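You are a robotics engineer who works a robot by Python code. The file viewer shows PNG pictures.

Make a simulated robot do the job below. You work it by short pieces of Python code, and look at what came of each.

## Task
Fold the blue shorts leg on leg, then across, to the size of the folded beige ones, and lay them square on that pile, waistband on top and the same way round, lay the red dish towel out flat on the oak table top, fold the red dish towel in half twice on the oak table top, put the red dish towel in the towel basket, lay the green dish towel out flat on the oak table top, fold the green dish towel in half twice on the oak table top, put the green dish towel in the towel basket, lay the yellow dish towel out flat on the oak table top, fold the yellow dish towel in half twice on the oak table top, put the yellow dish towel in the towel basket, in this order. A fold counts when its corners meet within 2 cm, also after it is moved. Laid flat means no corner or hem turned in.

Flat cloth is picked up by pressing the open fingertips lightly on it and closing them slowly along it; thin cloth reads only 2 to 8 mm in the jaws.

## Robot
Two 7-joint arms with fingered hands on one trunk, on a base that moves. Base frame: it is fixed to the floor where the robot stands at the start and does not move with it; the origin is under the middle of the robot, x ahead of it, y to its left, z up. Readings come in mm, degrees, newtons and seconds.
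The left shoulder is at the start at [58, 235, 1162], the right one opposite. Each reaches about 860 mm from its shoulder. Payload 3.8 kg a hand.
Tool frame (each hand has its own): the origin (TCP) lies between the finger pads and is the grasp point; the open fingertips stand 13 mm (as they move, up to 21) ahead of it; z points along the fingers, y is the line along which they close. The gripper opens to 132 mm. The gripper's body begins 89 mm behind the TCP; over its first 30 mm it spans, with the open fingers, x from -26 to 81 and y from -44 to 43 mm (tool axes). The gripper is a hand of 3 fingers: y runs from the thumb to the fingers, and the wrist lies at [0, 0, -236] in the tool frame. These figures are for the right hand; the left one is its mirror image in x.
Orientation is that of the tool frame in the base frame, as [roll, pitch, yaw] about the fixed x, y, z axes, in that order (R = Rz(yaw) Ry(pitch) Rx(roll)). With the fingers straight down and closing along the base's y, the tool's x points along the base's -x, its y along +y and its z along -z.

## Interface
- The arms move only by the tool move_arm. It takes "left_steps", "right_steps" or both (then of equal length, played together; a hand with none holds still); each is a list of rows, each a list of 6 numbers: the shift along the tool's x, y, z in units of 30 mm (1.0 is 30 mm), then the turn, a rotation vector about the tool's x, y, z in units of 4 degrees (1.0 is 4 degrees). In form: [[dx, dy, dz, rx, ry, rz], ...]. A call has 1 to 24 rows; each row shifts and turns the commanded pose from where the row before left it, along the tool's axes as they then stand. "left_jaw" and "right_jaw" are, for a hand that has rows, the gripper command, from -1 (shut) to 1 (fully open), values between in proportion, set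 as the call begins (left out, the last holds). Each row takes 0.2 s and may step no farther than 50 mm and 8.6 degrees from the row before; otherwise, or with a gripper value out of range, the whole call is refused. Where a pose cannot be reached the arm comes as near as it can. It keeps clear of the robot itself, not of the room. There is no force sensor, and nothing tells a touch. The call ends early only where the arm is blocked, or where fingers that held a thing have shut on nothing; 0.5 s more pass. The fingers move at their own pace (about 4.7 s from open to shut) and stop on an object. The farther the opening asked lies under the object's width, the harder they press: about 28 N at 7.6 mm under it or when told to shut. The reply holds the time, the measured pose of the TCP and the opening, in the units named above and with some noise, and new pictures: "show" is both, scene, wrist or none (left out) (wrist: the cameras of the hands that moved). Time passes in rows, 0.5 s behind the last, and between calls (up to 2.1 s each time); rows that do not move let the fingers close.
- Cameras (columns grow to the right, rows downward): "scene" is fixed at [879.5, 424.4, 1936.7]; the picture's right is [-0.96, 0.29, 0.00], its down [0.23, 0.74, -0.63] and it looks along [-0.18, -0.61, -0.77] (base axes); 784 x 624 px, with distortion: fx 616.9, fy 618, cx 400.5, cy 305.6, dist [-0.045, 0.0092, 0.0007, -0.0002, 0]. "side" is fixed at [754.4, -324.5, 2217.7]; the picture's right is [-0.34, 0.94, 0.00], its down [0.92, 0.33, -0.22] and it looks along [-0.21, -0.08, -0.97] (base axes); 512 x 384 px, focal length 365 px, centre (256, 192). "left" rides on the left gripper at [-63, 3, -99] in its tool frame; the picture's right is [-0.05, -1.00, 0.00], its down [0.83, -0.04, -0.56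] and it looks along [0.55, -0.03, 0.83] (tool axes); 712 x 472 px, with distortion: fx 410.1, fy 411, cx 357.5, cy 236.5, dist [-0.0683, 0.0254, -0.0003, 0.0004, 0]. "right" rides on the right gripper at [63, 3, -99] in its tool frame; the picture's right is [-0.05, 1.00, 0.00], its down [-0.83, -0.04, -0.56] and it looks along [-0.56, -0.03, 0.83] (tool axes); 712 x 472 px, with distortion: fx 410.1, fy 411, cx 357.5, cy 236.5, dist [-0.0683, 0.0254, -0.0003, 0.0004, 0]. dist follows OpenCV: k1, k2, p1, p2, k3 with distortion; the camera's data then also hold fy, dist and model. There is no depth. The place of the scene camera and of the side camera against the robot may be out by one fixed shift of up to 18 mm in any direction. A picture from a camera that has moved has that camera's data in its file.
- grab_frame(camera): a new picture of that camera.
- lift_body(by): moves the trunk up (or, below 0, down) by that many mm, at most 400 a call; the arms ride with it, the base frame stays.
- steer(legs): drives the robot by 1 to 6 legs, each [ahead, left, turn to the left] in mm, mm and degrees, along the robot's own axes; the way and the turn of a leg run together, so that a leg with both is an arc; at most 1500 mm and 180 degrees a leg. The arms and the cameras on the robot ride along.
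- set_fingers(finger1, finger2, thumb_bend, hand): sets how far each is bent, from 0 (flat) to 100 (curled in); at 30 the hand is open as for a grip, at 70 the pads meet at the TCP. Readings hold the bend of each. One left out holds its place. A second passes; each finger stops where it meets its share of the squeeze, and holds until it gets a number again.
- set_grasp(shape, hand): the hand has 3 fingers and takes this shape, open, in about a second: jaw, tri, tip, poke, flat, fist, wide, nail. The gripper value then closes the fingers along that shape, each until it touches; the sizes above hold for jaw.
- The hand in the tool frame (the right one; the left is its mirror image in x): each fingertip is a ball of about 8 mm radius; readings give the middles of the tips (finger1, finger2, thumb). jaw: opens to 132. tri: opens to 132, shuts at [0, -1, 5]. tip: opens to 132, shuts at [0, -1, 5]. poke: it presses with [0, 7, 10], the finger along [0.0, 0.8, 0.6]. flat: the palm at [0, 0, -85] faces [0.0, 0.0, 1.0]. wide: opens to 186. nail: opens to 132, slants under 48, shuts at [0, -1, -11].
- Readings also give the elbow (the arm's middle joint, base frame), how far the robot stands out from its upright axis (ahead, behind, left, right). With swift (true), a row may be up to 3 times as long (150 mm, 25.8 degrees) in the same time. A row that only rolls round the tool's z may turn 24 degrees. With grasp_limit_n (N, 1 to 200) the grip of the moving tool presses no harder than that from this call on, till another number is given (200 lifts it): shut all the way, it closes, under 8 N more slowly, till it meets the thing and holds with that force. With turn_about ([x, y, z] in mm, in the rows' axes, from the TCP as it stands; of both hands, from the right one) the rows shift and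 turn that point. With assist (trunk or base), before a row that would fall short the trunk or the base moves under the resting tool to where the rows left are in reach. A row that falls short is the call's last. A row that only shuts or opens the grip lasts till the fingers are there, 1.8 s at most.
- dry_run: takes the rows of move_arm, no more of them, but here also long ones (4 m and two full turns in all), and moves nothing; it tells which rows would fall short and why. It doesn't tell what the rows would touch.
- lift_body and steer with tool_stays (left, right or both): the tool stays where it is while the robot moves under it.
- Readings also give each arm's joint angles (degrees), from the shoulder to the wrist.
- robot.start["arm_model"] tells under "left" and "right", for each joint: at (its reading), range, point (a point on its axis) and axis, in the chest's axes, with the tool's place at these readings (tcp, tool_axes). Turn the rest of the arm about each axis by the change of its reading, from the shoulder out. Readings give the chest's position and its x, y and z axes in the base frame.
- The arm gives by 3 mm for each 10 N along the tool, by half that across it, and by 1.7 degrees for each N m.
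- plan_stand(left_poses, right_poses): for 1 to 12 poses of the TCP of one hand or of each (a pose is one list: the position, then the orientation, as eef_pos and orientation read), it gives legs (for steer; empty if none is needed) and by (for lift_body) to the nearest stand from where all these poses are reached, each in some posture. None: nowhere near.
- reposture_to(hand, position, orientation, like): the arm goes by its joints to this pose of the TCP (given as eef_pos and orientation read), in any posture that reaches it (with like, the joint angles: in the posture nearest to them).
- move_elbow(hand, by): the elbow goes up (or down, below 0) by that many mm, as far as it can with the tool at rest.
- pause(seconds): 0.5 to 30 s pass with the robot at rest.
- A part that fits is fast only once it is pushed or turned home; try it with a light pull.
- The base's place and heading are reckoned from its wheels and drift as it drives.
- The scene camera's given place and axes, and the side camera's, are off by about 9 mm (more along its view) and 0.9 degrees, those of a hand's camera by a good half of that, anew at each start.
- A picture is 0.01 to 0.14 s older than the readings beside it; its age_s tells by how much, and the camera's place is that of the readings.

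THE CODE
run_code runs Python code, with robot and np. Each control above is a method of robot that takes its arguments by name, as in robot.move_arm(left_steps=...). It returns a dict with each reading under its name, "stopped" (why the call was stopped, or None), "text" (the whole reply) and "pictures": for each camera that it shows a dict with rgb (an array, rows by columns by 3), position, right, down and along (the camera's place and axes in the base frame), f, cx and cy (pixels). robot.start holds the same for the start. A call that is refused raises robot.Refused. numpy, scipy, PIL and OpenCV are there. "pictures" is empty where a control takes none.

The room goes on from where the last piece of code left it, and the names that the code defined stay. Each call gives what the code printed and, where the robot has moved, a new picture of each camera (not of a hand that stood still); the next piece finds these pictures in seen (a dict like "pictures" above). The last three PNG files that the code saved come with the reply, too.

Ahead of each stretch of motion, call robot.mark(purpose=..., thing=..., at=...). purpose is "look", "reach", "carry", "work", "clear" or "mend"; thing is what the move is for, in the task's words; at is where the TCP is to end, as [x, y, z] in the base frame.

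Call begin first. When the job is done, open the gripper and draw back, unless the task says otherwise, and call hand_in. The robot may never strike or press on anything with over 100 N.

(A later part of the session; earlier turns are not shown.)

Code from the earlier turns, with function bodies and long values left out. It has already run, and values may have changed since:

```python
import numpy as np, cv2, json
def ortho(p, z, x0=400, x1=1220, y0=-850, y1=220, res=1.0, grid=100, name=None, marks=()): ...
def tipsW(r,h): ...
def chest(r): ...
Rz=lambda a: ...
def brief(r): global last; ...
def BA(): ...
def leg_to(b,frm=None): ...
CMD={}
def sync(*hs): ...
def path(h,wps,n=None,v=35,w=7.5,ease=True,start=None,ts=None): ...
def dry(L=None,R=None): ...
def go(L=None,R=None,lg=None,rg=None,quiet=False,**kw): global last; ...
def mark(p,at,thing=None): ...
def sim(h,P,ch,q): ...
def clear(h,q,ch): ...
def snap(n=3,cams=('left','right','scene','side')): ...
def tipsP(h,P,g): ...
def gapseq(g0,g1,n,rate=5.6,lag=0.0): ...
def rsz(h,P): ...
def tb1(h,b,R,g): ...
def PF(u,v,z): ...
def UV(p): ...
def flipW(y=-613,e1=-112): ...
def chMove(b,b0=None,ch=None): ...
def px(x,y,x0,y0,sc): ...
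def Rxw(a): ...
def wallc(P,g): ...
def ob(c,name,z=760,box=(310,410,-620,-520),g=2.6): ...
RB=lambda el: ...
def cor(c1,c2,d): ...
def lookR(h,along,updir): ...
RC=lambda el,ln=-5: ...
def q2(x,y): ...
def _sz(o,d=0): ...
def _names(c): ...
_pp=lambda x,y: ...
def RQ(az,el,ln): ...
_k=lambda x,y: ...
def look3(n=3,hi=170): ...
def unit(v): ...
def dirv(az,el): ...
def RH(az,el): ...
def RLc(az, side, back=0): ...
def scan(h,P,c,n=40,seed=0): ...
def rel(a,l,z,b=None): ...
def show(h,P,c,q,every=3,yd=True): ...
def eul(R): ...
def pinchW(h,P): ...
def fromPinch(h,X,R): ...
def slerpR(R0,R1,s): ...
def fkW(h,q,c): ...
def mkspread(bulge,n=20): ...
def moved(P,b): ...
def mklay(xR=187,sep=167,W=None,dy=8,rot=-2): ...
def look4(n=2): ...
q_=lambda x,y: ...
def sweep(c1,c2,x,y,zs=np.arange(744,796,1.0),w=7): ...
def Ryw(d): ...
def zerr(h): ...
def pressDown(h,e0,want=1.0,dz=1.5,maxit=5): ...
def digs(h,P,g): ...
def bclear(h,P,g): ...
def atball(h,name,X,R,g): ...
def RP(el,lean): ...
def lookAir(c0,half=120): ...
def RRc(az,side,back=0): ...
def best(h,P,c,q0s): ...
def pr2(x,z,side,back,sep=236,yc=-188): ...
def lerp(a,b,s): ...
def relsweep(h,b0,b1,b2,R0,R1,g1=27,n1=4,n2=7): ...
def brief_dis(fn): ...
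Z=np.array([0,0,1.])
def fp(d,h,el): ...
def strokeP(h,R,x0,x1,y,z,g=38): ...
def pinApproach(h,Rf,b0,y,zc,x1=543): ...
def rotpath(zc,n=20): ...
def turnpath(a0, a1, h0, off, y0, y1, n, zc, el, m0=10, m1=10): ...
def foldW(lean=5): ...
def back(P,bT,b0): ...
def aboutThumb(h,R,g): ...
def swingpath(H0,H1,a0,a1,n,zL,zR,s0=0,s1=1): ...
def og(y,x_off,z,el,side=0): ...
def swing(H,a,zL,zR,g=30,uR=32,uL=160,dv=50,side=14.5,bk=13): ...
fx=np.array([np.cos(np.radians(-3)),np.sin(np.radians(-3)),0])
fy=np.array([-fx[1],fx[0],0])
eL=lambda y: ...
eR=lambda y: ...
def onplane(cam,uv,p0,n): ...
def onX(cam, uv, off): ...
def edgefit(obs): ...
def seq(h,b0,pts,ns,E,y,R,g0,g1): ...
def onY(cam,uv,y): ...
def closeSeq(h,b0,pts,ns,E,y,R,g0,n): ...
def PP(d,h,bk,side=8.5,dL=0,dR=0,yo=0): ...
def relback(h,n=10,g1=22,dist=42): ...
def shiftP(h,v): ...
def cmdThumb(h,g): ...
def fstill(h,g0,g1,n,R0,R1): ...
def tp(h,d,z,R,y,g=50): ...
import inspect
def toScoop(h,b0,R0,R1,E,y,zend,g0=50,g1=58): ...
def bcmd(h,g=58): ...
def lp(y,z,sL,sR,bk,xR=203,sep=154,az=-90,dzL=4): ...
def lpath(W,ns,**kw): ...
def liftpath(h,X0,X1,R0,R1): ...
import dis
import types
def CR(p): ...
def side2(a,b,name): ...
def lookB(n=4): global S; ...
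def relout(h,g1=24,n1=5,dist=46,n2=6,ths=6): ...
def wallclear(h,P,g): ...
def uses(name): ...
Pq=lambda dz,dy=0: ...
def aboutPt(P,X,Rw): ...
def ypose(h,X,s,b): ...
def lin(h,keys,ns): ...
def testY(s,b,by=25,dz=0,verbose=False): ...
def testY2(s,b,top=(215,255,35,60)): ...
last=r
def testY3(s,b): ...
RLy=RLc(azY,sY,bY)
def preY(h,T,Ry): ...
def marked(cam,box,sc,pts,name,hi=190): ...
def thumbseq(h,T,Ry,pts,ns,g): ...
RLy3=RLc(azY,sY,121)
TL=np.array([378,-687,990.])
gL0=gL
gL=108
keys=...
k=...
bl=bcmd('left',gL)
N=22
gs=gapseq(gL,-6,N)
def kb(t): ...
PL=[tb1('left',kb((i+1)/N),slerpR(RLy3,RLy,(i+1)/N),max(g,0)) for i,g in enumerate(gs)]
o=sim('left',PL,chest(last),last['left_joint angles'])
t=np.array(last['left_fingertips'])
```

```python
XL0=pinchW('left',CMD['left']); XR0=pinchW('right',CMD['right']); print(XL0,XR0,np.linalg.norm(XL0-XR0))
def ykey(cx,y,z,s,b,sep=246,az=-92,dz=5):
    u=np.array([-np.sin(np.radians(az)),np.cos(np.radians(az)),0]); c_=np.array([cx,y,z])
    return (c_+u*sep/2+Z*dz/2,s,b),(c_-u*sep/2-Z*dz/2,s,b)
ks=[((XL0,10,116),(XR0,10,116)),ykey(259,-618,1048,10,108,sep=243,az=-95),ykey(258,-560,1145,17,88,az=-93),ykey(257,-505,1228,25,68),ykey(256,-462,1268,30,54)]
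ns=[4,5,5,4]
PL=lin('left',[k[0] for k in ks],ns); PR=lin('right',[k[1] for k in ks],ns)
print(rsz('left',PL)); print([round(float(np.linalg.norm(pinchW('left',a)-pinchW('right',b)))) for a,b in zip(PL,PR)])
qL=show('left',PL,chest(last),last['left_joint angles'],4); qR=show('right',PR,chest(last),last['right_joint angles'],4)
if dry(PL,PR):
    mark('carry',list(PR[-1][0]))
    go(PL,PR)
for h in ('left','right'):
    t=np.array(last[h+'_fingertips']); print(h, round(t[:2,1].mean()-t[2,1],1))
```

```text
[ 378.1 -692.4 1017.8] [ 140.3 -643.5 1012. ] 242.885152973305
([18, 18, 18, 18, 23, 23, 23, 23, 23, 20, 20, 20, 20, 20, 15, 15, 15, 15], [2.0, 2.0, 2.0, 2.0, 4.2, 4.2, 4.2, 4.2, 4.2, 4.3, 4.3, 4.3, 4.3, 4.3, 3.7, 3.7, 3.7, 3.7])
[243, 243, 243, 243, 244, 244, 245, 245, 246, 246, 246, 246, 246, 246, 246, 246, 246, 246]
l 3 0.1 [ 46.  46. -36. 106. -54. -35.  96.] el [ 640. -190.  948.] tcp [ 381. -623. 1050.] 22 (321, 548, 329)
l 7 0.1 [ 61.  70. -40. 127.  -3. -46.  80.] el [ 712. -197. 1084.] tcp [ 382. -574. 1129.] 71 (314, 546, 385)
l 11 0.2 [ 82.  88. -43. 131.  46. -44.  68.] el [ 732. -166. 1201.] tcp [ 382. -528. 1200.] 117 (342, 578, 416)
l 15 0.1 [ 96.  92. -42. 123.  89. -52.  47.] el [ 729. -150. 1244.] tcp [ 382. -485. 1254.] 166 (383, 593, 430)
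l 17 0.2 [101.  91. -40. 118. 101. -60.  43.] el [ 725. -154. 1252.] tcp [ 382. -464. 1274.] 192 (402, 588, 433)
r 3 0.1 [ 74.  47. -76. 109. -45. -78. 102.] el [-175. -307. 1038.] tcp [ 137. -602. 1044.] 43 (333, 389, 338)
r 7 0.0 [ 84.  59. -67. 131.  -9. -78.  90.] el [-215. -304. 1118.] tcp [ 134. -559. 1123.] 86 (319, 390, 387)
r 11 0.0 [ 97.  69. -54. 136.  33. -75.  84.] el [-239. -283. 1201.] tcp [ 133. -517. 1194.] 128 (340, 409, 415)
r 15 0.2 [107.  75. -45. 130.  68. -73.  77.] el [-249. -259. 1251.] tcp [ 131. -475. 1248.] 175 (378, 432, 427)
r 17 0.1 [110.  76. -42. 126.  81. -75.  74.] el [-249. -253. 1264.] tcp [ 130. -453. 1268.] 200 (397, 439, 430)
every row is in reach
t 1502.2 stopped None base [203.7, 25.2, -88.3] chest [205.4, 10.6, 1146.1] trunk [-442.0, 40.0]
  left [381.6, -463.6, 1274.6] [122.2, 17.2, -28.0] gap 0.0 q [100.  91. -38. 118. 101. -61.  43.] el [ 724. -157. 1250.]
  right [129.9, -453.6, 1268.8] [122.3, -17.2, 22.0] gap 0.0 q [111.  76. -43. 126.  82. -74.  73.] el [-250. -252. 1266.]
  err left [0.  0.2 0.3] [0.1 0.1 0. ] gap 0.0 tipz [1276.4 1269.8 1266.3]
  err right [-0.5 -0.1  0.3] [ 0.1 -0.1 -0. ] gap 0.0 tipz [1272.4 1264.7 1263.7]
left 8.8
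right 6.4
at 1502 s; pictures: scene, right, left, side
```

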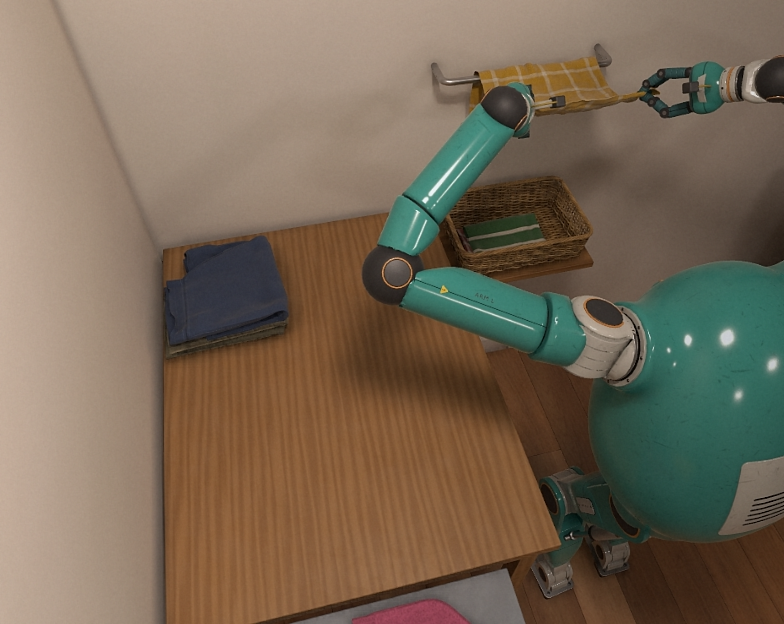

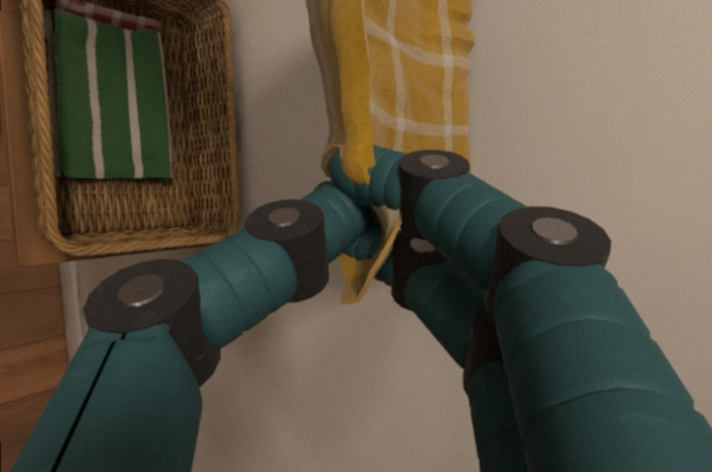

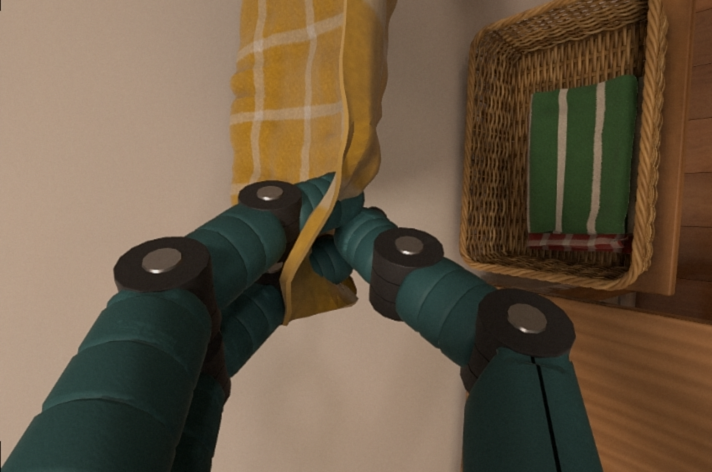

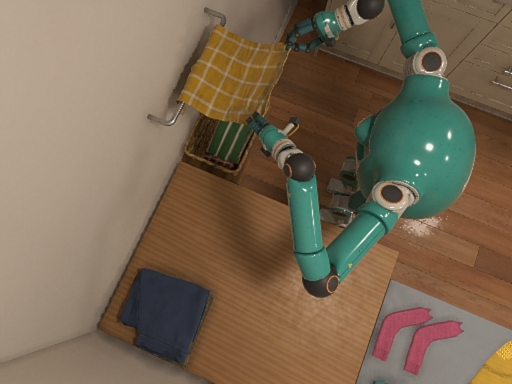

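```python
bD=(-35,-91,-6)
b0=tuple(last['robot x, y, heading'])
hd=np.radians(b0[2]); mid=(b0[0]-120*np.cos(hd),b0[1]-120*np.sin(hd),b0[2])
leg2=leg_to(bD,frm=mid); print(mid,leg2)
mark('carry',[460,-215,1270])
r=robot.steer(legs=[[-120,0,0],leg2]); last=r; sync(); brief(r)
print(pinchW('left',CMD['left']),pinchW('right',CMD['right']))
for h in ('left','right'):
    t=np.array(last[h+'_fingertips']); print(h, round(t[:2,1].mean()-t[2,1],1))
a,b=pr2(420,1050,30,28,sep=244); print(np.round(pinchW('left',a)),np.round(eul(a[1])),np.round(pinchW('right',b)),np.round(eul(b[1])))
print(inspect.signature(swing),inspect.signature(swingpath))
for ang in (0,45,90):
    a,b=swing(np.array([500,-100.,0]),ang,812,806)[:2]; print(ang,np.round(tipsP('left',a,50)[2]),np.round(eul(a[1])),np.round(tipsP('right',b,50)[2]),np.round(eul(b[1])))
```

```text
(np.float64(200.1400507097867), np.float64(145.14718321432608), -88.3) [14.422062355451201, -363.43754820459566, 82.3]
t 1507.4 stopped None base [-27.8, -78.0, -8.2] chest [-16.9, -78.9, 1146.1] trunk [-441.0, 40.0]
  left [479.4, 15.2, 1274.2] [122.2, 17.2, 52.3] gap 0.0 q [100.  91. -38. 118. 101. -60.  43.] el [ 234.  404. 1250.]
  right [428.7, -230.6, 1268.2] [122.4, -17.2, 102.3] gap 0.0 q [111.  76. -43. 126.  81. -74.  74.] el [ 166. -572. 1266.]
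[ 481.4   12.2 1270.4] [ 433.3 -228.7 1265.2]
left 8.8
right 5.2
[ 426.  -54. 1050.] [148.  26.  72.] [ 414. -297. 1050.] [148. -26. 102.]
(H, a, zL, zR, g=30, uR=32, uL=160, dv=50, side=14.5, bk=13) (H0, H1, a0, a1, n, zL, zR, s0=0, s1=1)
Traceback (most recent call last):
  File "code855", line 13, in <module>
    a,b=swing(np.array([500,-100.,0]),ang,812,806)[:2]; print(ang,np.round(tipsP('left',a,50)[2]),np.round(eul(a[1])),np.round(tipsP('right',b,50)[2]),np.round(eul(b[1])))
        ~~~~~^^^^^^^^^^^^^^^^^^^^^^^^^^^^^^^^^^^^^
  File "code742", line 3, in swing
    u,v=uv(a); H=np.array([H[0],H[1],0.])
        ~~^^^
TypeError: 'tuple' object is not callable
at 1507 s; pictures: scene, right, left, side
```

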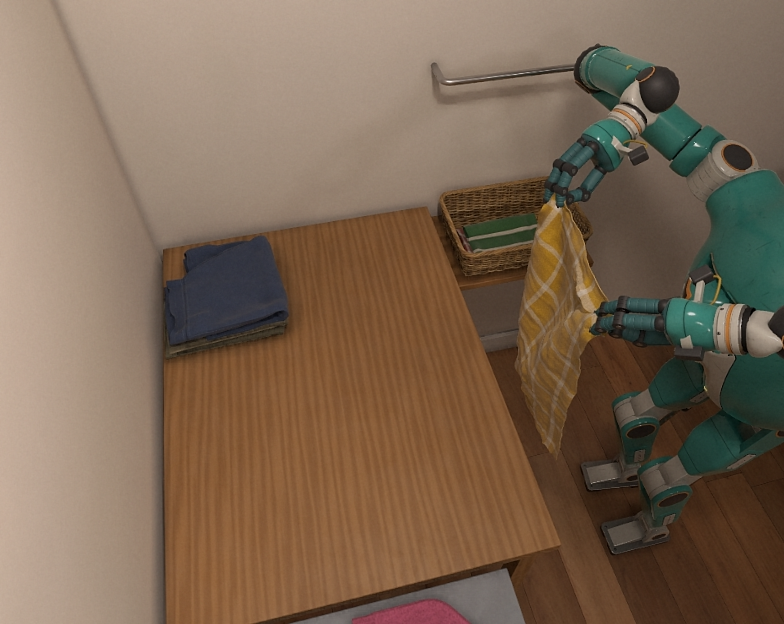

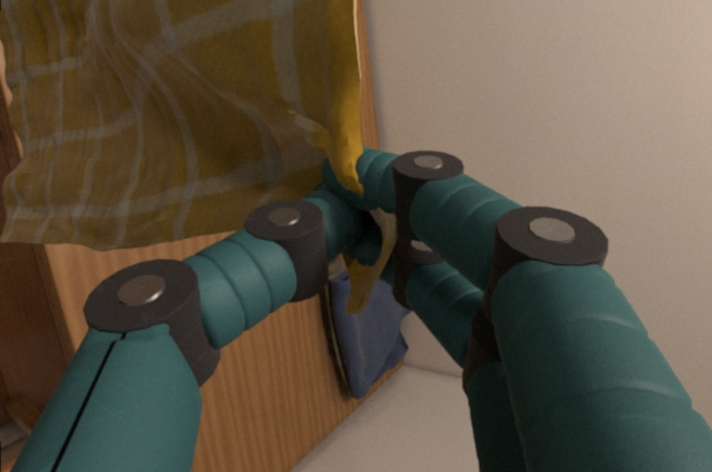

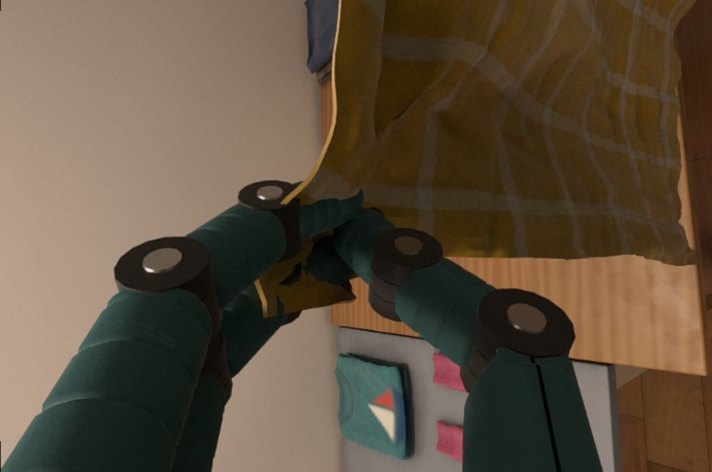

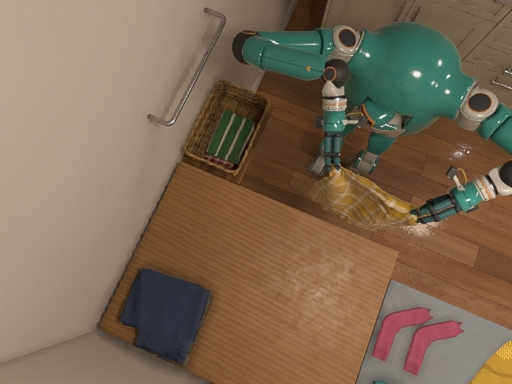

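```python
def uv(a):
    r_=np.radians(a); return np.array([np.cos(r_),np.sin(r_),0.]),np.array([np.sin(r_),-np.cos(r_),0.])
import builtins
bad={}
def rec(co,n):
    for i in dis.get_instructions(co):
        if i.opname=='LOAD_GLOBAL':
            nm=i.argval
            if nm not in globals() and not hasattr(builtins,nm): bad.setdefault('missing '+nm,set()).add(n)
            elif 'NULL' in i.argrepr and nm in globals() and not callable(globals()[nm]): bad.setdefault(nm,set()).add(n)
    for c_ in co.co_consts:
        if isinstance(c_,types.CodeType): rec(c_,n)
for n_,v_ in list(globals().items()):
    if isinstance(v_,types.FunctionType) and v_.__globals__ is globals(): rec(v_.__code__,n_)
print(bad)
print([(i.argrepr or i.opname) for i in dis.get_instructions(swing)])
print([(i.argrepr or i.opname) for i in dis.get_instructions(relsweep)])
print([(i.argrepr or i.opname) for i in dis.get_instructions(pr2)])
```

```text
{'f2': {'foldW'}}
['RESUME', 'uv + NULL', 'a', 'CALL', 'UNPACK_SEQUENCE', 'u, v', 'np', 'array + NULL|self', 'H', '0', 'BINARY_SUBSCR', 'H', '1', 'BINARY_SUBSCR', '0.0', 'BUILD_LIST', 'CALL', 'H', 'tb1 + NULL', "'left'", 'H, u', 'uL', '*', '+', 'v, dv', '*', '-', 'Z', 'zL', '*', '+', 'RLc + NULL', 'a', '90', '-', 'side, bk', 'CALL', 'g', 'CALL', 'tb1 + NULL', "'right'", 'H, u', 'uR', '*', '+', 'v, dv', '*', '-', 'Z', 'zR', '*', '+', 'RRc + NULL', 'a', '90', '-', 'side, bk', 'CALL', 'g', 'CALL', 'BUILD_TUPLE', 'RETURN_VALUE']
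['RESUME', 'gapseq + NULL', '-10', 'g1, n1', 'n2', '+', '0.5', "('lag',)", 'CALL_KW', 'gs', 'BUILD_LIST', 'P', 'range + NULL', 'n1, n2', '+', 'CALL', 'GET_ITER', 'to L4', 'i', 'i, n1', 'bool(<)', 'to L2', 'lerp + NULL', 'b0, b1', 'i', '1', '+', 'n1', '/', 'CALL', 'b', 'to L3', 'lerp + NULL', 'b1, b2', 'i', '1', '+', 'n1', '-', 'n2', '/', 'CALL', 'b', 'P', 'append + NULL|self', 'tb1 + NULL', 'h, b', 'slerpR + NULL', 'R0, R1', 'min + NULL', '1', 'i', '1', '+', '6', '/', 'CALL', 'CALL', 'gs, i', 'BINARY_SUBSCR', 'CALL', 'CALL', 'POP_TOP', 'to L1', 'END_FOR', 'POP_TOP', 'P', 'RETURN_VALUE']
['RESUME', 'np', 'array + NULL|self', 'x, yc', 'x', '660', '-', '0.052', '*', '-', 'z', 'BUILD_LIST', 'CALL', 'c', 'fromPinch + NULL', "'left'", 'c', 'vt', 'sep', '*', '2', '/', '+', 'RLc + NULL', 'AZT', 'side, back', 'CALL', 'CALL', 'fromPinch + NULL', "'right'", 'c', 'vt', 'sep', '*', '2', '/', '-', 'RRc + NULL', 'AZT', 'side, back', 'CALL', 'CALL', 'BUILD_TUPLE', 'RETURN_VALUE']
at 1507 s; pictures: none, as the robot has not moved
```

```python
def uv(a):
    r_=np.radians(a); return np.array([np.cos(r_),np.sin(r_),0.]),np.array([-np.sin(r_),np.cos(r_),0.])
def drape(keys,ns,start=None):
    L_=[];R_=[]
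    for k0,k1,n in zip(keys[:-1],keys[1:],ns):
        for i in range(1,n+1):
            k=np.array(k0,float)+(np.array(k1,float)-np.array(k0,float))*i/n
            l_,r_=pr2(k[0],k[1],k[2],k[3],sep=k[4],yc=k[5]); L_.append((l_[0]+Z*5,l_[1])); R_.append(r_)
    return L_,R_
K=[(415,1160,30,40,246,-135),(418,1050,30,28,246,-160),(448,968,27,26,246,-178),(535,890,22,28,246,-186),(620,866,18,32,246,-188)]
l0_,r0_=pr2(*K[0][:4],sep=246,yc=K[0][5])
PL=path('left',[(l0_[0]+Z*5,l0_[1])],n=5,ease=False); PR=path('right',[r0_],n=5,ease=False)
L_,R_=drape(K,[4,4,5,4]); PL+=L_; PR+=R_
print(len(PL),rsz('left',PL))
print([round(float(np.linalg.norm(pinchW('left',p_)-pinchW('right',q_)))) for p_,q_ in zip(PL,PR)])
qL=show('left',PL,chest(last),last['left_joint angles'],3,yd=False); qR=show('right',PR,chest(last),last['right_joint angles'],2,yd=False)
print(dry(PL,PR))
print([(i.argrepr or i.opname) for i in dis.get_instructions(clear)][-60:])
```

```text
22 ([24, 24, 24, 24, 24, 28, 28, 28, 28, 22, 22, 22, 22, 23, 23, 23, 23, 23, 22, 22, 22, 22], [3.4, 3.4, 3.4, 3.4, 3.4, 3.0, 3.0, 3.0, 3.0, 0.9, 0.9, 0.9, 0.9, 1.1, 1.1, 1.1, 1.1, 1.1, 1.4, 1.4, 1.4, 1.4])
[245, 245, 245, 246, 246, 246, 246, 246, 246, 246, 246, 246, 246, 246, 246, 246, 246, 246, 246, 246, 246, 246]
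l 2 0.2 [ 99.  92. -41. 129.  97. -62.  60.] el [ 227.  410. 1248.] tcp [ 444.    8. 1211.] 656 (786, 1127, 871)
l 5 0.1 [ 96.  90. -45. 136.  92. -63.  73.] el [ 240.  406. 1237.] tcp [ 421.   -3. 1142.] 643 (777, 1123, 848)
l 8 0.0 [ 89.  83. -51. 135.  86. -60.  77.] el [ 269.  391. 1205.] tcp [ 424.  -22. 1060.] 625 (752, 1110, 829)
l 11 0.0 [ 86.  76. -57. 131.  75. -60.  79.] el [ 296.  370. 1172.] tcp [446. -37. 998.] 612 (729, 1090, 808)
l 14 0.1 [ 83.  69. -62. 122.  67. -59.  77.] el [ 317.  346. 1141.] tcp [489. -47. 947.] 608 (713, 1067, 790)
l 17 0.1 [ 82.  61. -66. 110.  62. -57.  73.] el [ 334.  317. 1115.] tcp [541. -55. 900.] 615 (701, 1040, 773)
l 20 0.1 [ 84.  55. -68.  96.  60. -55.  66.] el [ 350.  284. 1104.] tcp [604. -60. 882.] 631 (691, 1007, 760)
l 21 0.1 [ 84.  52. -69.  91.  60. -54.  64.] el [ 355.  271. 1100.] tcp [625. -61. 876.] 638 (689, 995, 755)
r 1 0.1 [105.  80. -42. 128.  87. -69.  69.] el [ 150. -588. 1249.] tcp [ 419. -237. 1226.] 63 (65, 125, 394)
r 3 0.1 [ 98.  83. -42. 129.  92. -65.  63.] el [ 135. -600. 1233.] tcp [ 410. -244. 1185.] 46 (48, 111, 375)
r 5 0.1 [ 92.  84. -43. 129.  96. -61.  59.] el [ 124. -609. 1217.] tcp [ 406. -254. 1137.] 34 (33, 102, 360)
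r 7 0.1 [ 86.  85. -46. 128.  96. -59.  55.] el [ 120. -614. 1200.] tcp [ 408. -267. 1082.] 28 (26, 97, 347)
r 9 0.0 [ 81.  83. -49. 126.  94. -57.  53.] el [ 123. -615. 1183.] tcp [ 417. -278. 1034.] 27 (27, 96, 339)
r 11 0.0 [ 78.  81. -52. 123.  90. -55.  51.] el [ 131. -613. 1165.] tcp [ 432. -287.  993.] 29 (34, 99, 336)
r 13 0.0 [ 77.  76. -55. 118.  85. -54.  49.] el [ 146. -606. 1146.] tcp [ 457. -295.  957.] 36 (49, 107, 336)
r 15 0.1 [ 76.  71. -58. 110.  81. -53.  47.] el [ 167. -592. 1127.] tcp [ 491. -300.  926.] 50 (72, 121, 341)
r 17 0.1 [ 76.  66. -60. 102.  77. -52.  44.] el [ 187. -576. 1108.] tcp [ 526. -304.  895.] 66 (96, 139, 345)
r 19 0.1 [ 78.  60. -62.  93.  75. -51.  41.] el [ 210. -555. 1098.] tcp [ 568. -307.  883.] 87 (121, 161, 352)
r 21 0.2 [ 80.  54. -63.  82.  74. -50.  37.] el [ 232. -530. 1089.] tcp [ 611. -310.  871.] 112 (147, 187, 359)
every row is in reach
True
['CALL', '-', '48', '-', 'P', '5', 'BINARY_SUBSCR', '1', 'BINARY_SUBSCR', 'wally + NULL', 'P', '5', 'BINARY_SUBSCR', '0', 'BINARY_SUBSCR', 'CALL', '-', '42', '-', 'CALL', 'wall', 'round + NULL', 'rail', 'CALL', 'round + NULL', 'P', '3', 'BINARY_SUBSCR', '1', 'BINARY_SUBSCR', 'wally + NULL', 'P', '3', 'BINARY_SUBSCR', '0', 'BINARY_SUBSCR', 'CALL', '-', '48', '-', 'CALL', 'round + NULL', 'P', '5', 'BINARY_SUBSCR', '1', 'BINARY_SUBSCR', 'wally + NULL', 'P', '5', 'BINARY_SUBSCR', '0', 'BINARY_SUBSCR', 'CALL', '-', '42', '-', 'CALL', 'BUILD_TUPLE', 'RETURN_VALUE']
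at 1509 s; pictures: scene, side
```

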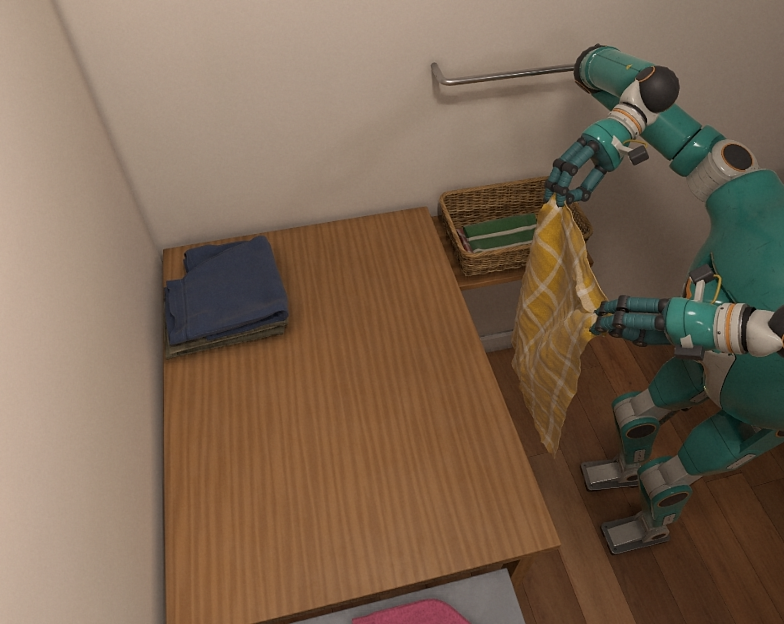

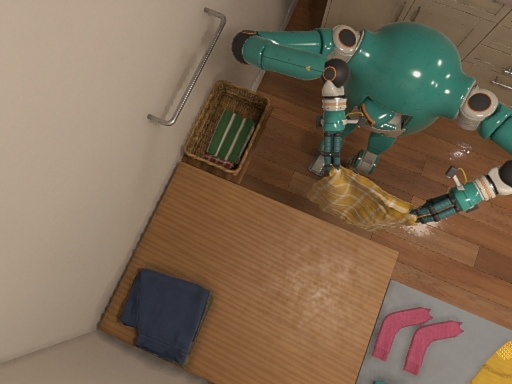

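```python
S=snap(4)
pts_=list(tipsW(last,'left'))+list(tipsW(last,'right'))+[last['right_elbow']]
marked(S['scene'],(520,30,700,350),3,pts_,'/tmp/a.png'); marked(S['side'],(220,20,470,240),4.2,pts_,'/tmp/b.png')
for K in ([(430,1160,22,48,246,-105),(420,1050,20,40,246,-130),(448,968,20,32,246,-150),(535,890,18,30,246,-158),(620,866,16,32,246,-160)],):
    l0_,r0_=pr2(*K[0][:4],sep=246,yc=K[0][5])
    PL=path('left',[(l0_[0]+Z*5,l0_[1])],n=5,ease=False); PR=path('right',[r0_],n=5,ease=False)
    L_,R_=drape(K,[4,4,5,4]); PL+=L_; PR+=R_
    qL=show('left',PL,chest(last),last['left_joint angles'],4,yd=False); qR=show('right',PR,chest(last),last['right_joint angles'],2,yd=False)
```

```text
l 3 0.1 [ 98.  95. -42. 136.  87. -65.  69.] el [ 217.  416. 1250.] tcp [ 443.   28. 1190.] 677 (786, 1132, 863)
l 7 1.2 [ 83.  83. -38. 144.  73. -76.  83.] el [ 265.  397. 1194.] tcp [ 427.   13. 1087.] 660 (753, 1115, 830)
l 11 0.2 [ 69.  67. -36. 137.  62. -82.  79.] el [ 297.  364. 1098.] tcp [446.  -9. 998.] 640 (728, 1084, 806)
l 15 0.1 [ 67.  60. -43. 122.  56. -76.  70.] el [ 307.  340. 1063.] tcp [506. -22. 931.] 637 (717, 1061, 792)
l 19 0.1 [ 69.  53. -48. 103.  54. -69.  61.] el [ 325.  304. 1046.] tcp [583. -30. 888.] 651 (710, 1026, 780)
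l 21 0.1 [ 72.  49. -49.  93.  53. -66.  55.] el [ 336.  281. 1044.] tcp [625. -34. 876.] 664 (708, 1003, 775)
r 1 0.0 [108.  76. -45. 129.  80. -73.  74.] el [ 168. -575. 1254.] tcp [ 425. -225. 1226.] 77 (80, 139, 418)
r 3 0.0 [104.  75. -47. 132.  78. -72.  75.] el [ 172. -576. 1241.] tcp [ 421. -220. 1185.] 71 (75, 138, 423)
r 5 0.1 [100.  76. -49. 135.  75. -70.  76.] el [ 171. -582. 1224.] tcp [ 417. -224. 1136.] 62 (65, 132, 422)
r 7 0.1 [ 94.  77. -52. 137.  71. -68.  77.] el [ 164. -591. 1204.] tcp [ 412. -236. 1082.] 51 (52, 122, 413)
r 9 0.2 [ 88.  77. -55. 136.  69. -65.  75.] el [ 160. -596. 1185.] tcp [ 417. -248. 1034.] 46 (47, 118, 404)
r 11 0.2 [ 85.  75. -58. 131.  69. -61.  71.] el [ 162. -596. 1167.] tcp [ 431. -258.  993.] 46 (50, 117, 394)
r 13 0.1 [ 82.  72. -61. 124.  68. -59.  66.] el [ 172. -590. 1150.] tcp [ 456. -266.  957.] 52 (64, 124, 389)
r 15 0.1 [ 81.  68. -63. 116.  67. -57.  62.] el [ 189. -577. 1131.] tcp [ 491. -271.  926.] 65 (83, 138, 389)
r 17 0.2 [ 81.  63. -65. 106.  67. -55.  56.] el [ 206. -561. 1114.] tcp [ 526. -276.  895.] 81 (106, 155, 389)
r 19 0.2 [ 82.  57. -66.  95.  68. -53.  51.] el [ 226. -540. 1105.] tcp [ 568. -279.  883.] 102 (129, 176, 392)
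r 21 0.1 [ 84.  52. -67.  84.  69. -51.  45.] el [ 246. -515. 1096.] tcp [ 611. -282.  871.] 127 (157, 203, 395)
at 1509 s; pictures: a.png, b.png
```

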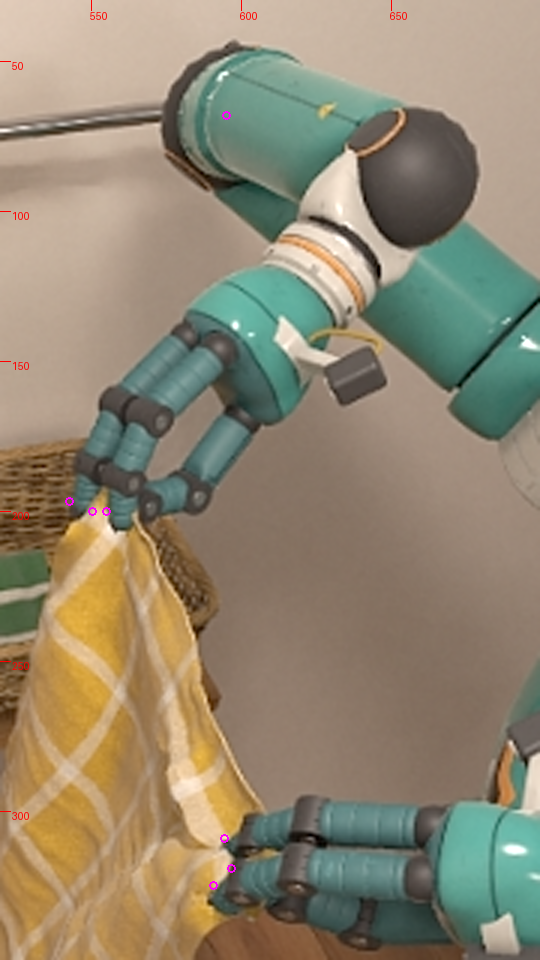

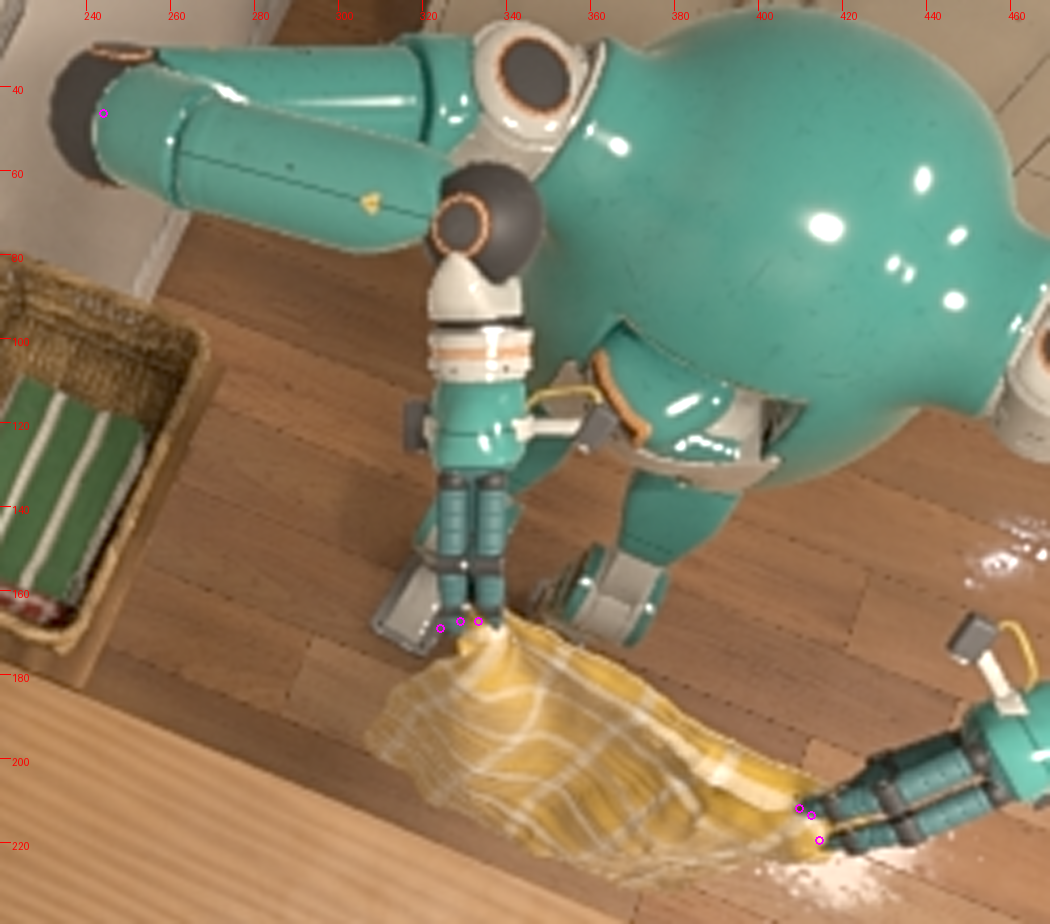

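```python
def drape(keys,ns):
    L_=[];R_=[]
    for k0,k1,n in zip(keys[:-1],keys[1:],ns):
        for i in range(1,n+1):
            k=np.array(k0,float)+(np.array(k1,float)-np.array(k0,float))*i/n
            l_=pr2(k[0],k[1],k[6],k[3],sep=k[4],yc=k[5])[0]; r_=pr2(k[0],k[1],k[2],k[3],sep=k[4],yc=k[5])[1]
            L_.append((l_[0]+Z*5,l_[1])); R_.append(r_)
    return L_,R_
K=[(418,1180,22,44,246,-110,30),(424,1050,20,34,246,-135,29),(450,968,20,29,246,-152,26),(535,890,18,30,246,-159,21),(620,866,16,32,246,-160,17)]
l0_,r0_=[x[0] for x in drape([K[0],K[0]],[1])]
PL=path('left',[l0_],n=5,ease=False); PR=path('right',[r0_],n=5,ease=False)
L_,R_=drape(K,[5,4,5,4]); PL+=L_; PR+=R_
o=sim('left',PL,chest(last),last['left_joint angles']); print('left q4 max',max(x[1][3] for x in o))
o=sim('right',PR,chest(last),last['right_joint angles']); print('rail',min(clear('right',x[1],chest(last))[0] for x in o))
if dry(PL,PR):
    mark('carry',list(PR[-1][0]))
    go(PL,PR)
```

```text
left q4 max 139.0434647896454
rail 50
every row is in reach
t 1514.5 stopped None base [-27.8, -78.2, -8.2] chest [-17.2, -79.6, 1145.9] trunk [-441.0, 40.0]
  left [625.3, -33.4, 876.3] [147.0, 14.3, 78.0] gap 0.0 q [ 82.  56. -67.  93.  61. -54.  62.] el [ 346.  290. 1101.]
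  right [610.5, -282.7, 870.9] [147.0, -13.8, 95.7] gap 0.0 q [ 83.  51. -66.  84.  69. -51.  44.] el [ 245. -516. 1093.]
  err left [0.  0.2 0.5] [0.1 0.1 0.2] gap 0.0 tipz [875.2 869.8 870.2]
  err right [-0.  -0.5  0.2] [0.3 0.1 0.1] gap 0.0 tipz [870.4 863.4 864.9]
at 1515 s; pictures: scene, right, left, side
```

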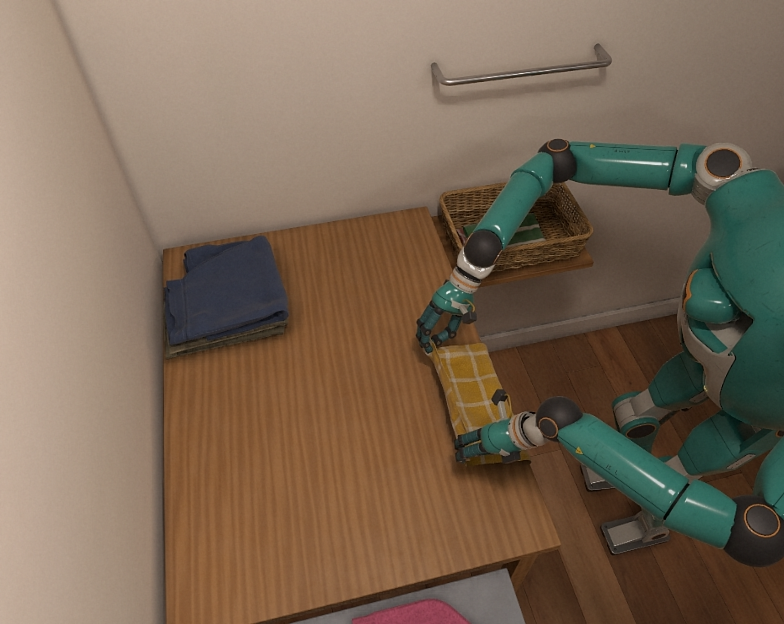

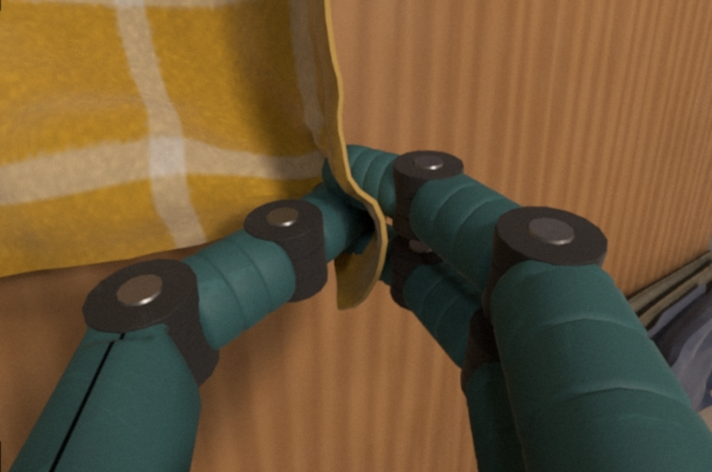

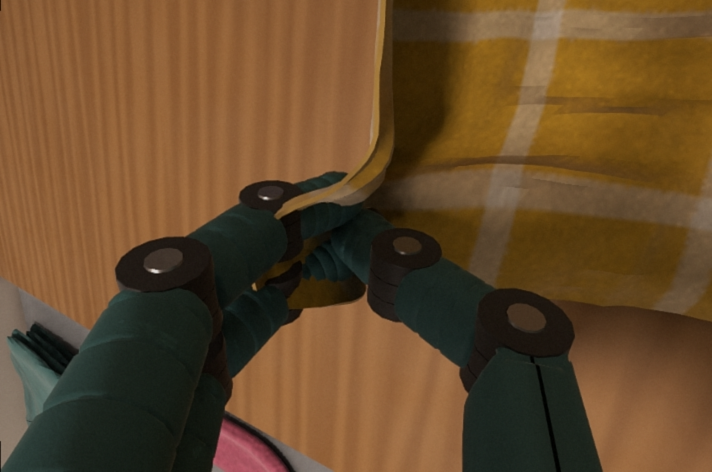

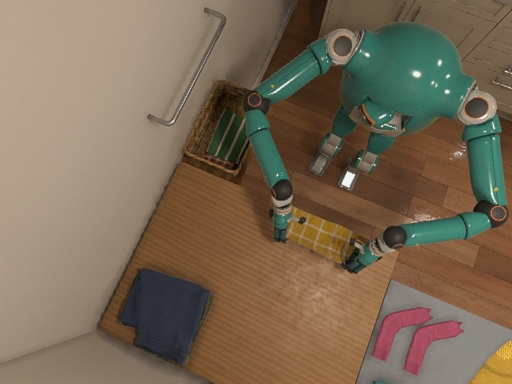

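```python
mark('carry',[835,-294,871])
r=robot.steer(legs=[leg_to((50,-92,-3))],tool_stays='both'); last=r; sync(); brief(r)
hd=last['robot x, y, heading'][2]
d_=Rz(-hd)@(fx*205)
r=robot.steer(legs=[[float(d_[0]),float(d_[1]),0]]); last=r; sync(); brief(r)
print(pinchW('left',CMD['left']),pinchW('right',CMD['right']))
```

```text
t 1517.3 stopped None base [48.2, -92.2, -2.9] chest [58.4, -92.0, 1146.9] trunk [-442.0, 39.0]
  left [623.5, -34.9, 875.7] [147.0, 14.3, 77.8] gap 0.0 q [ 80.  56. -67. 107.  54. -59.  71.] el [ 384.  311. 1093.]
  right [608.0, -284.7, 870.5] [147.1, -13.5, 95.5] gap 0.0 q [ 75.  66. -65. 110.  58. -54.  64.] el [ 299. -574. 1106.]
t 1519.2 stopped None base [247.5, -104.7, -2.6] chest [260.0, -102.9, 1146.9] trunk [-442.0, 39.0]
  left [825.2, -48.0, 875.5] [147.0, 14.3, 77.6] gap 0.0 q [ 80.  56. -67. 107.  54. -59.  71.] el [ 587.  299. 1093.]
  right [809.0, -297.1, 870.3] [147.1, -13.5, 95.4] gap 0.0 q [ 75.  66. -65. 110.  58. -54.  64.] el [ 499. -586. 1106.]
[826.4 -49.5 870.6] [ 812.  -295.7  865.6]
at 1519 s; pictures: scene, right, left, side
```

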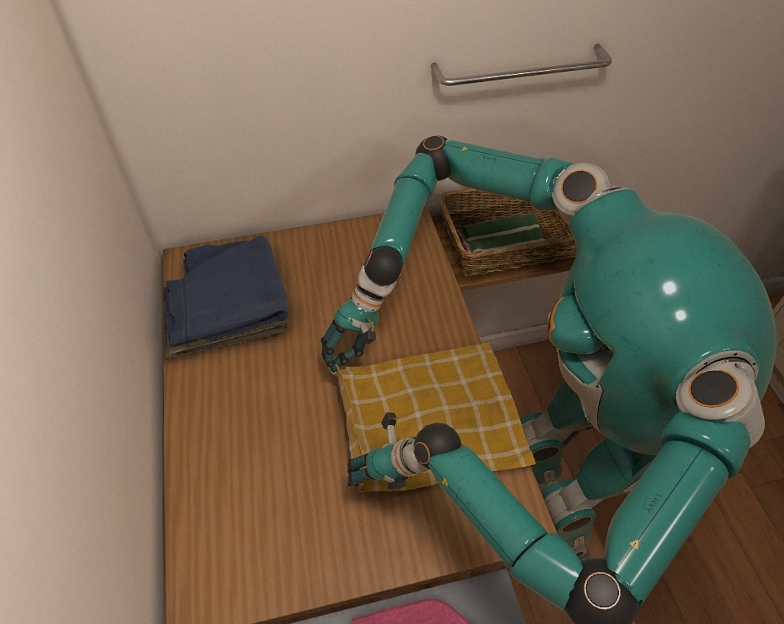

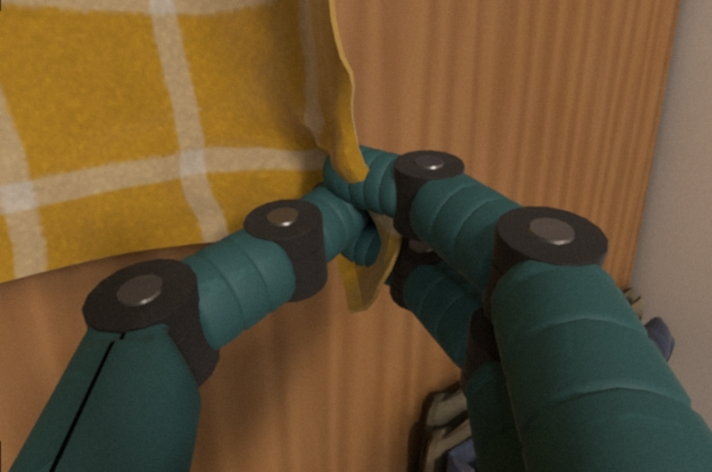

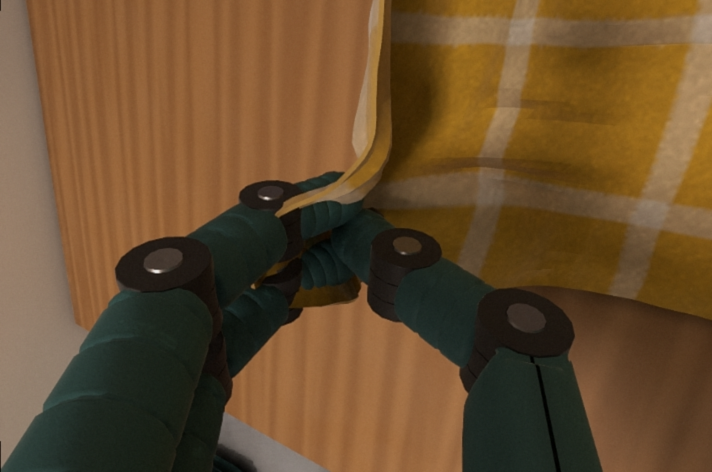

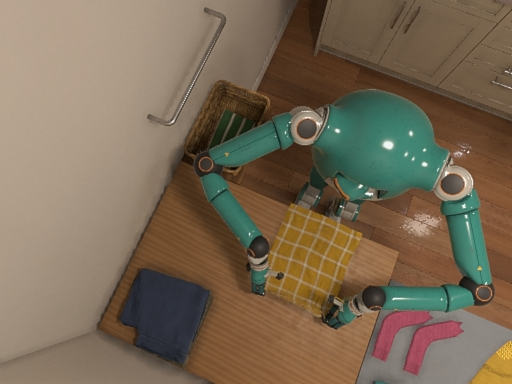

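```python
S=snap(4)
ortho(S['scene'],802,400,1000,-420,100,res=0.6,grid=50,name='/tmp/a.png')
ortho(S['side'],802,400,1000,-420,100,res=0.6,grid=50,name='/tmp/b.png')
```

```text
at 1519 s; pictures: a.png, b.png
```

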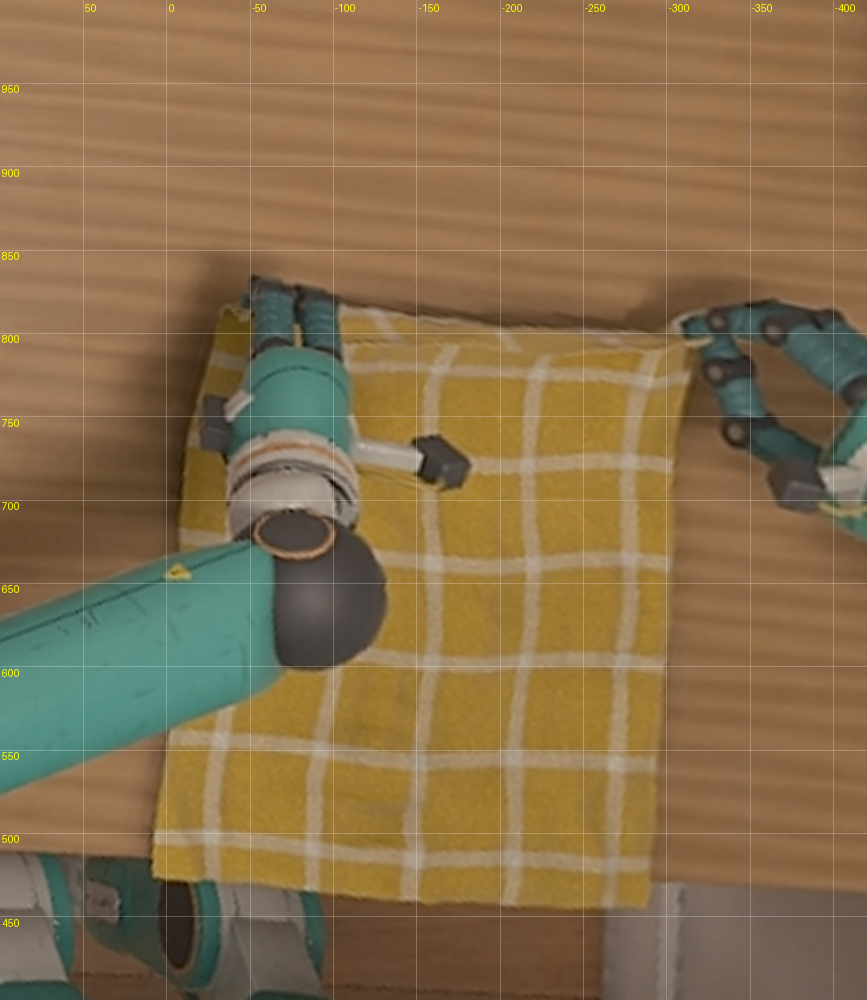

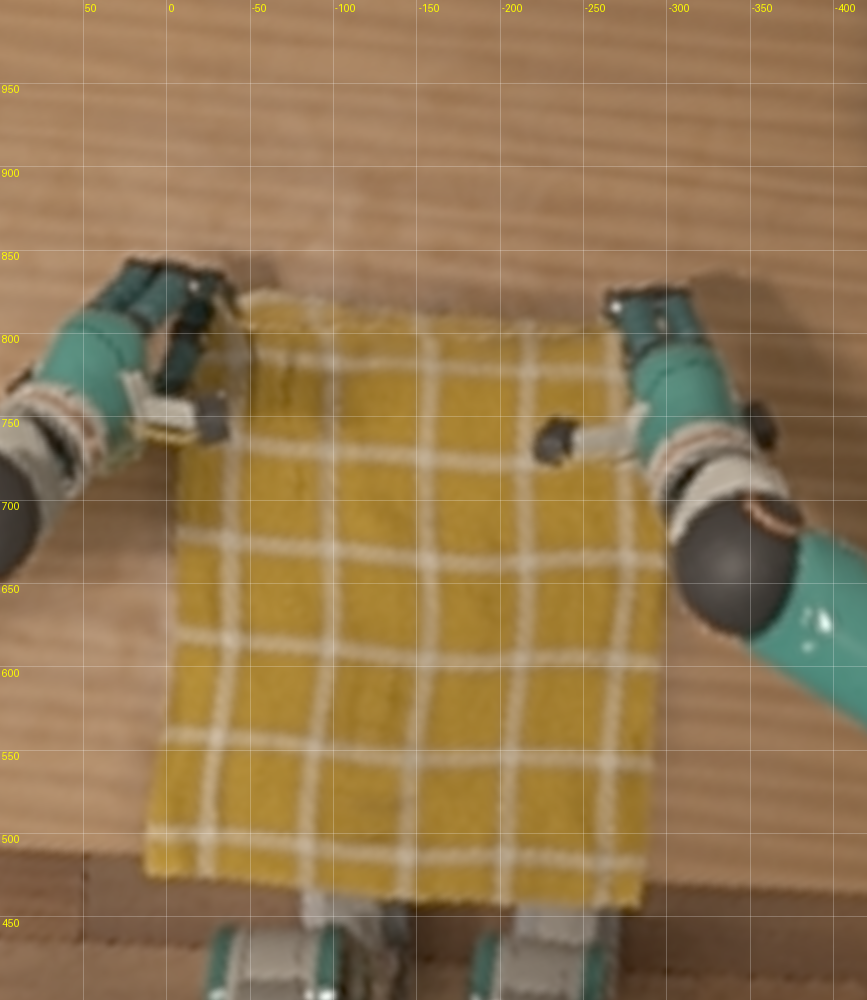

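```python
hd=last['robot x, y, heading'][2]
d_=Rz(-hd)@(fx*38)
mark('carry',[888,-305,822])
r=robot.steer(legs=[[float(d_[0]),float(d_[1]),0]]); last=r; sync(); brief(r)
XL0=pinchW('left',CMD['left']); XR0=pinchW('right',CMD['right']); c0_=(XL0+XR0)/2; print(XL0,XR0)
def lowkey(dx,zL,zR,s,b,sep):
    c_=c0_+fx*dx
    l_=c_+fy*sep/2; r_=c_-fy*sep/2; l_[2]=zL; r_[2]=zR
    return fromPinch('left',l_,RLc(-3,s,b)),fromPinch('right',r_,RRc(-3,s,b))
ks=[lowkey(16,852,847,13,21,251),lowkey(30,834,829,10,11,255),lowkey(40,821,816,8,4,257)]
PL=path('left',[k[0] for k in ks],n=9); PR=path('right',[k[1] for k in ks],n=9)
print(rsz('left',PL))
qL=show('left',PL,chest(last),last['left_joint angles'],9,yd=False); qR=show('right',PR,chest(last),last['right_joint angles'],9,yd=False)
if dry(PL,PR): go(PL,PR)
print(tipsW(last,'left'),tipsW(last,'right'))
```

```text
t 1520.5 stopped None base [282.6, -106.9, -3.0] chest [299.3, -105.1, 1147.0] trunk [-442.0, 39.0]
  left [864.3, -51.1, 875.0] [147.0, 14.3, 77.6] gap 0.0 q [ 80.  56. -67. 107.  54. -59.  71.] el [ 626.  296. 1093.]
  right [847.5, -300.6, 869.7] [147.2, -13.5, 95.3] gap 0.0 q [ 75.  66. -65. 110.  58. -54.  64.] el [ 536. -588. 1106.]
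[865.5 -52.6 870.1] [ 850.5 -299.2  865. ]
([4, 7, 8, 8, 8, 8, 8, 8, 4], [1.8, 3.7, 3.7, 3.7, 3.7, 3.7, 3.7, 3.7, 1.8])
l 8 0.0 [ 90.  36. -69.  62.  84. -76.  44.] el [ 670.  183. 1094.] tcp [906. -49. 826.] 795 (781, 923, 742)
r 8 0.2 [ 87.  46. -69.  66.  87. -74.  37.] el [ 616. -486. 1098.] tcp [ 891. -307.  822.] 266 (238, 251, 418)
every row is in reach
t 1522.6 stopped None base [282.7, -107.0, -3.0] chest [297.9, -105.0, 1147.0] trunk [-442.0, 39.0]
  left [904.8, -50.1, 826.6] [176.1, 8.2, 86.2] gap 0.0 q [ 89.  36. -68.  62.  83. -76.  43.] el [ 668.  182. 1092.]
  right [889.5, -306.3, 823.4] [175.8, -8.0, 87.7] gap 0.0 q [ 86.  46. -68.  66.  86. -75.  37.] el [ 614. -486. 1096.]
  err left [-1.1 -1.1  0.6] [-0.2  0.2 -0.3] gap 0.0 tipz [822.6 820.  822.8]
  err right [-1.3  0.8  1.7] [ 0.  -0.2  0.1] gap 0.0 tipz [821.7 816.3 820.2]
[[905.9 -62.5 822.6]
 [907.1 -38.6 820. ]
 [898.7 -49.9 822.8]] [[ 892.3 -294.6  821.7]
 [ 892.  -317.4  816.3]
 [ 886.2 -305.7  820.2]]
at 1523 s; pictures: scene, right, left, side
```

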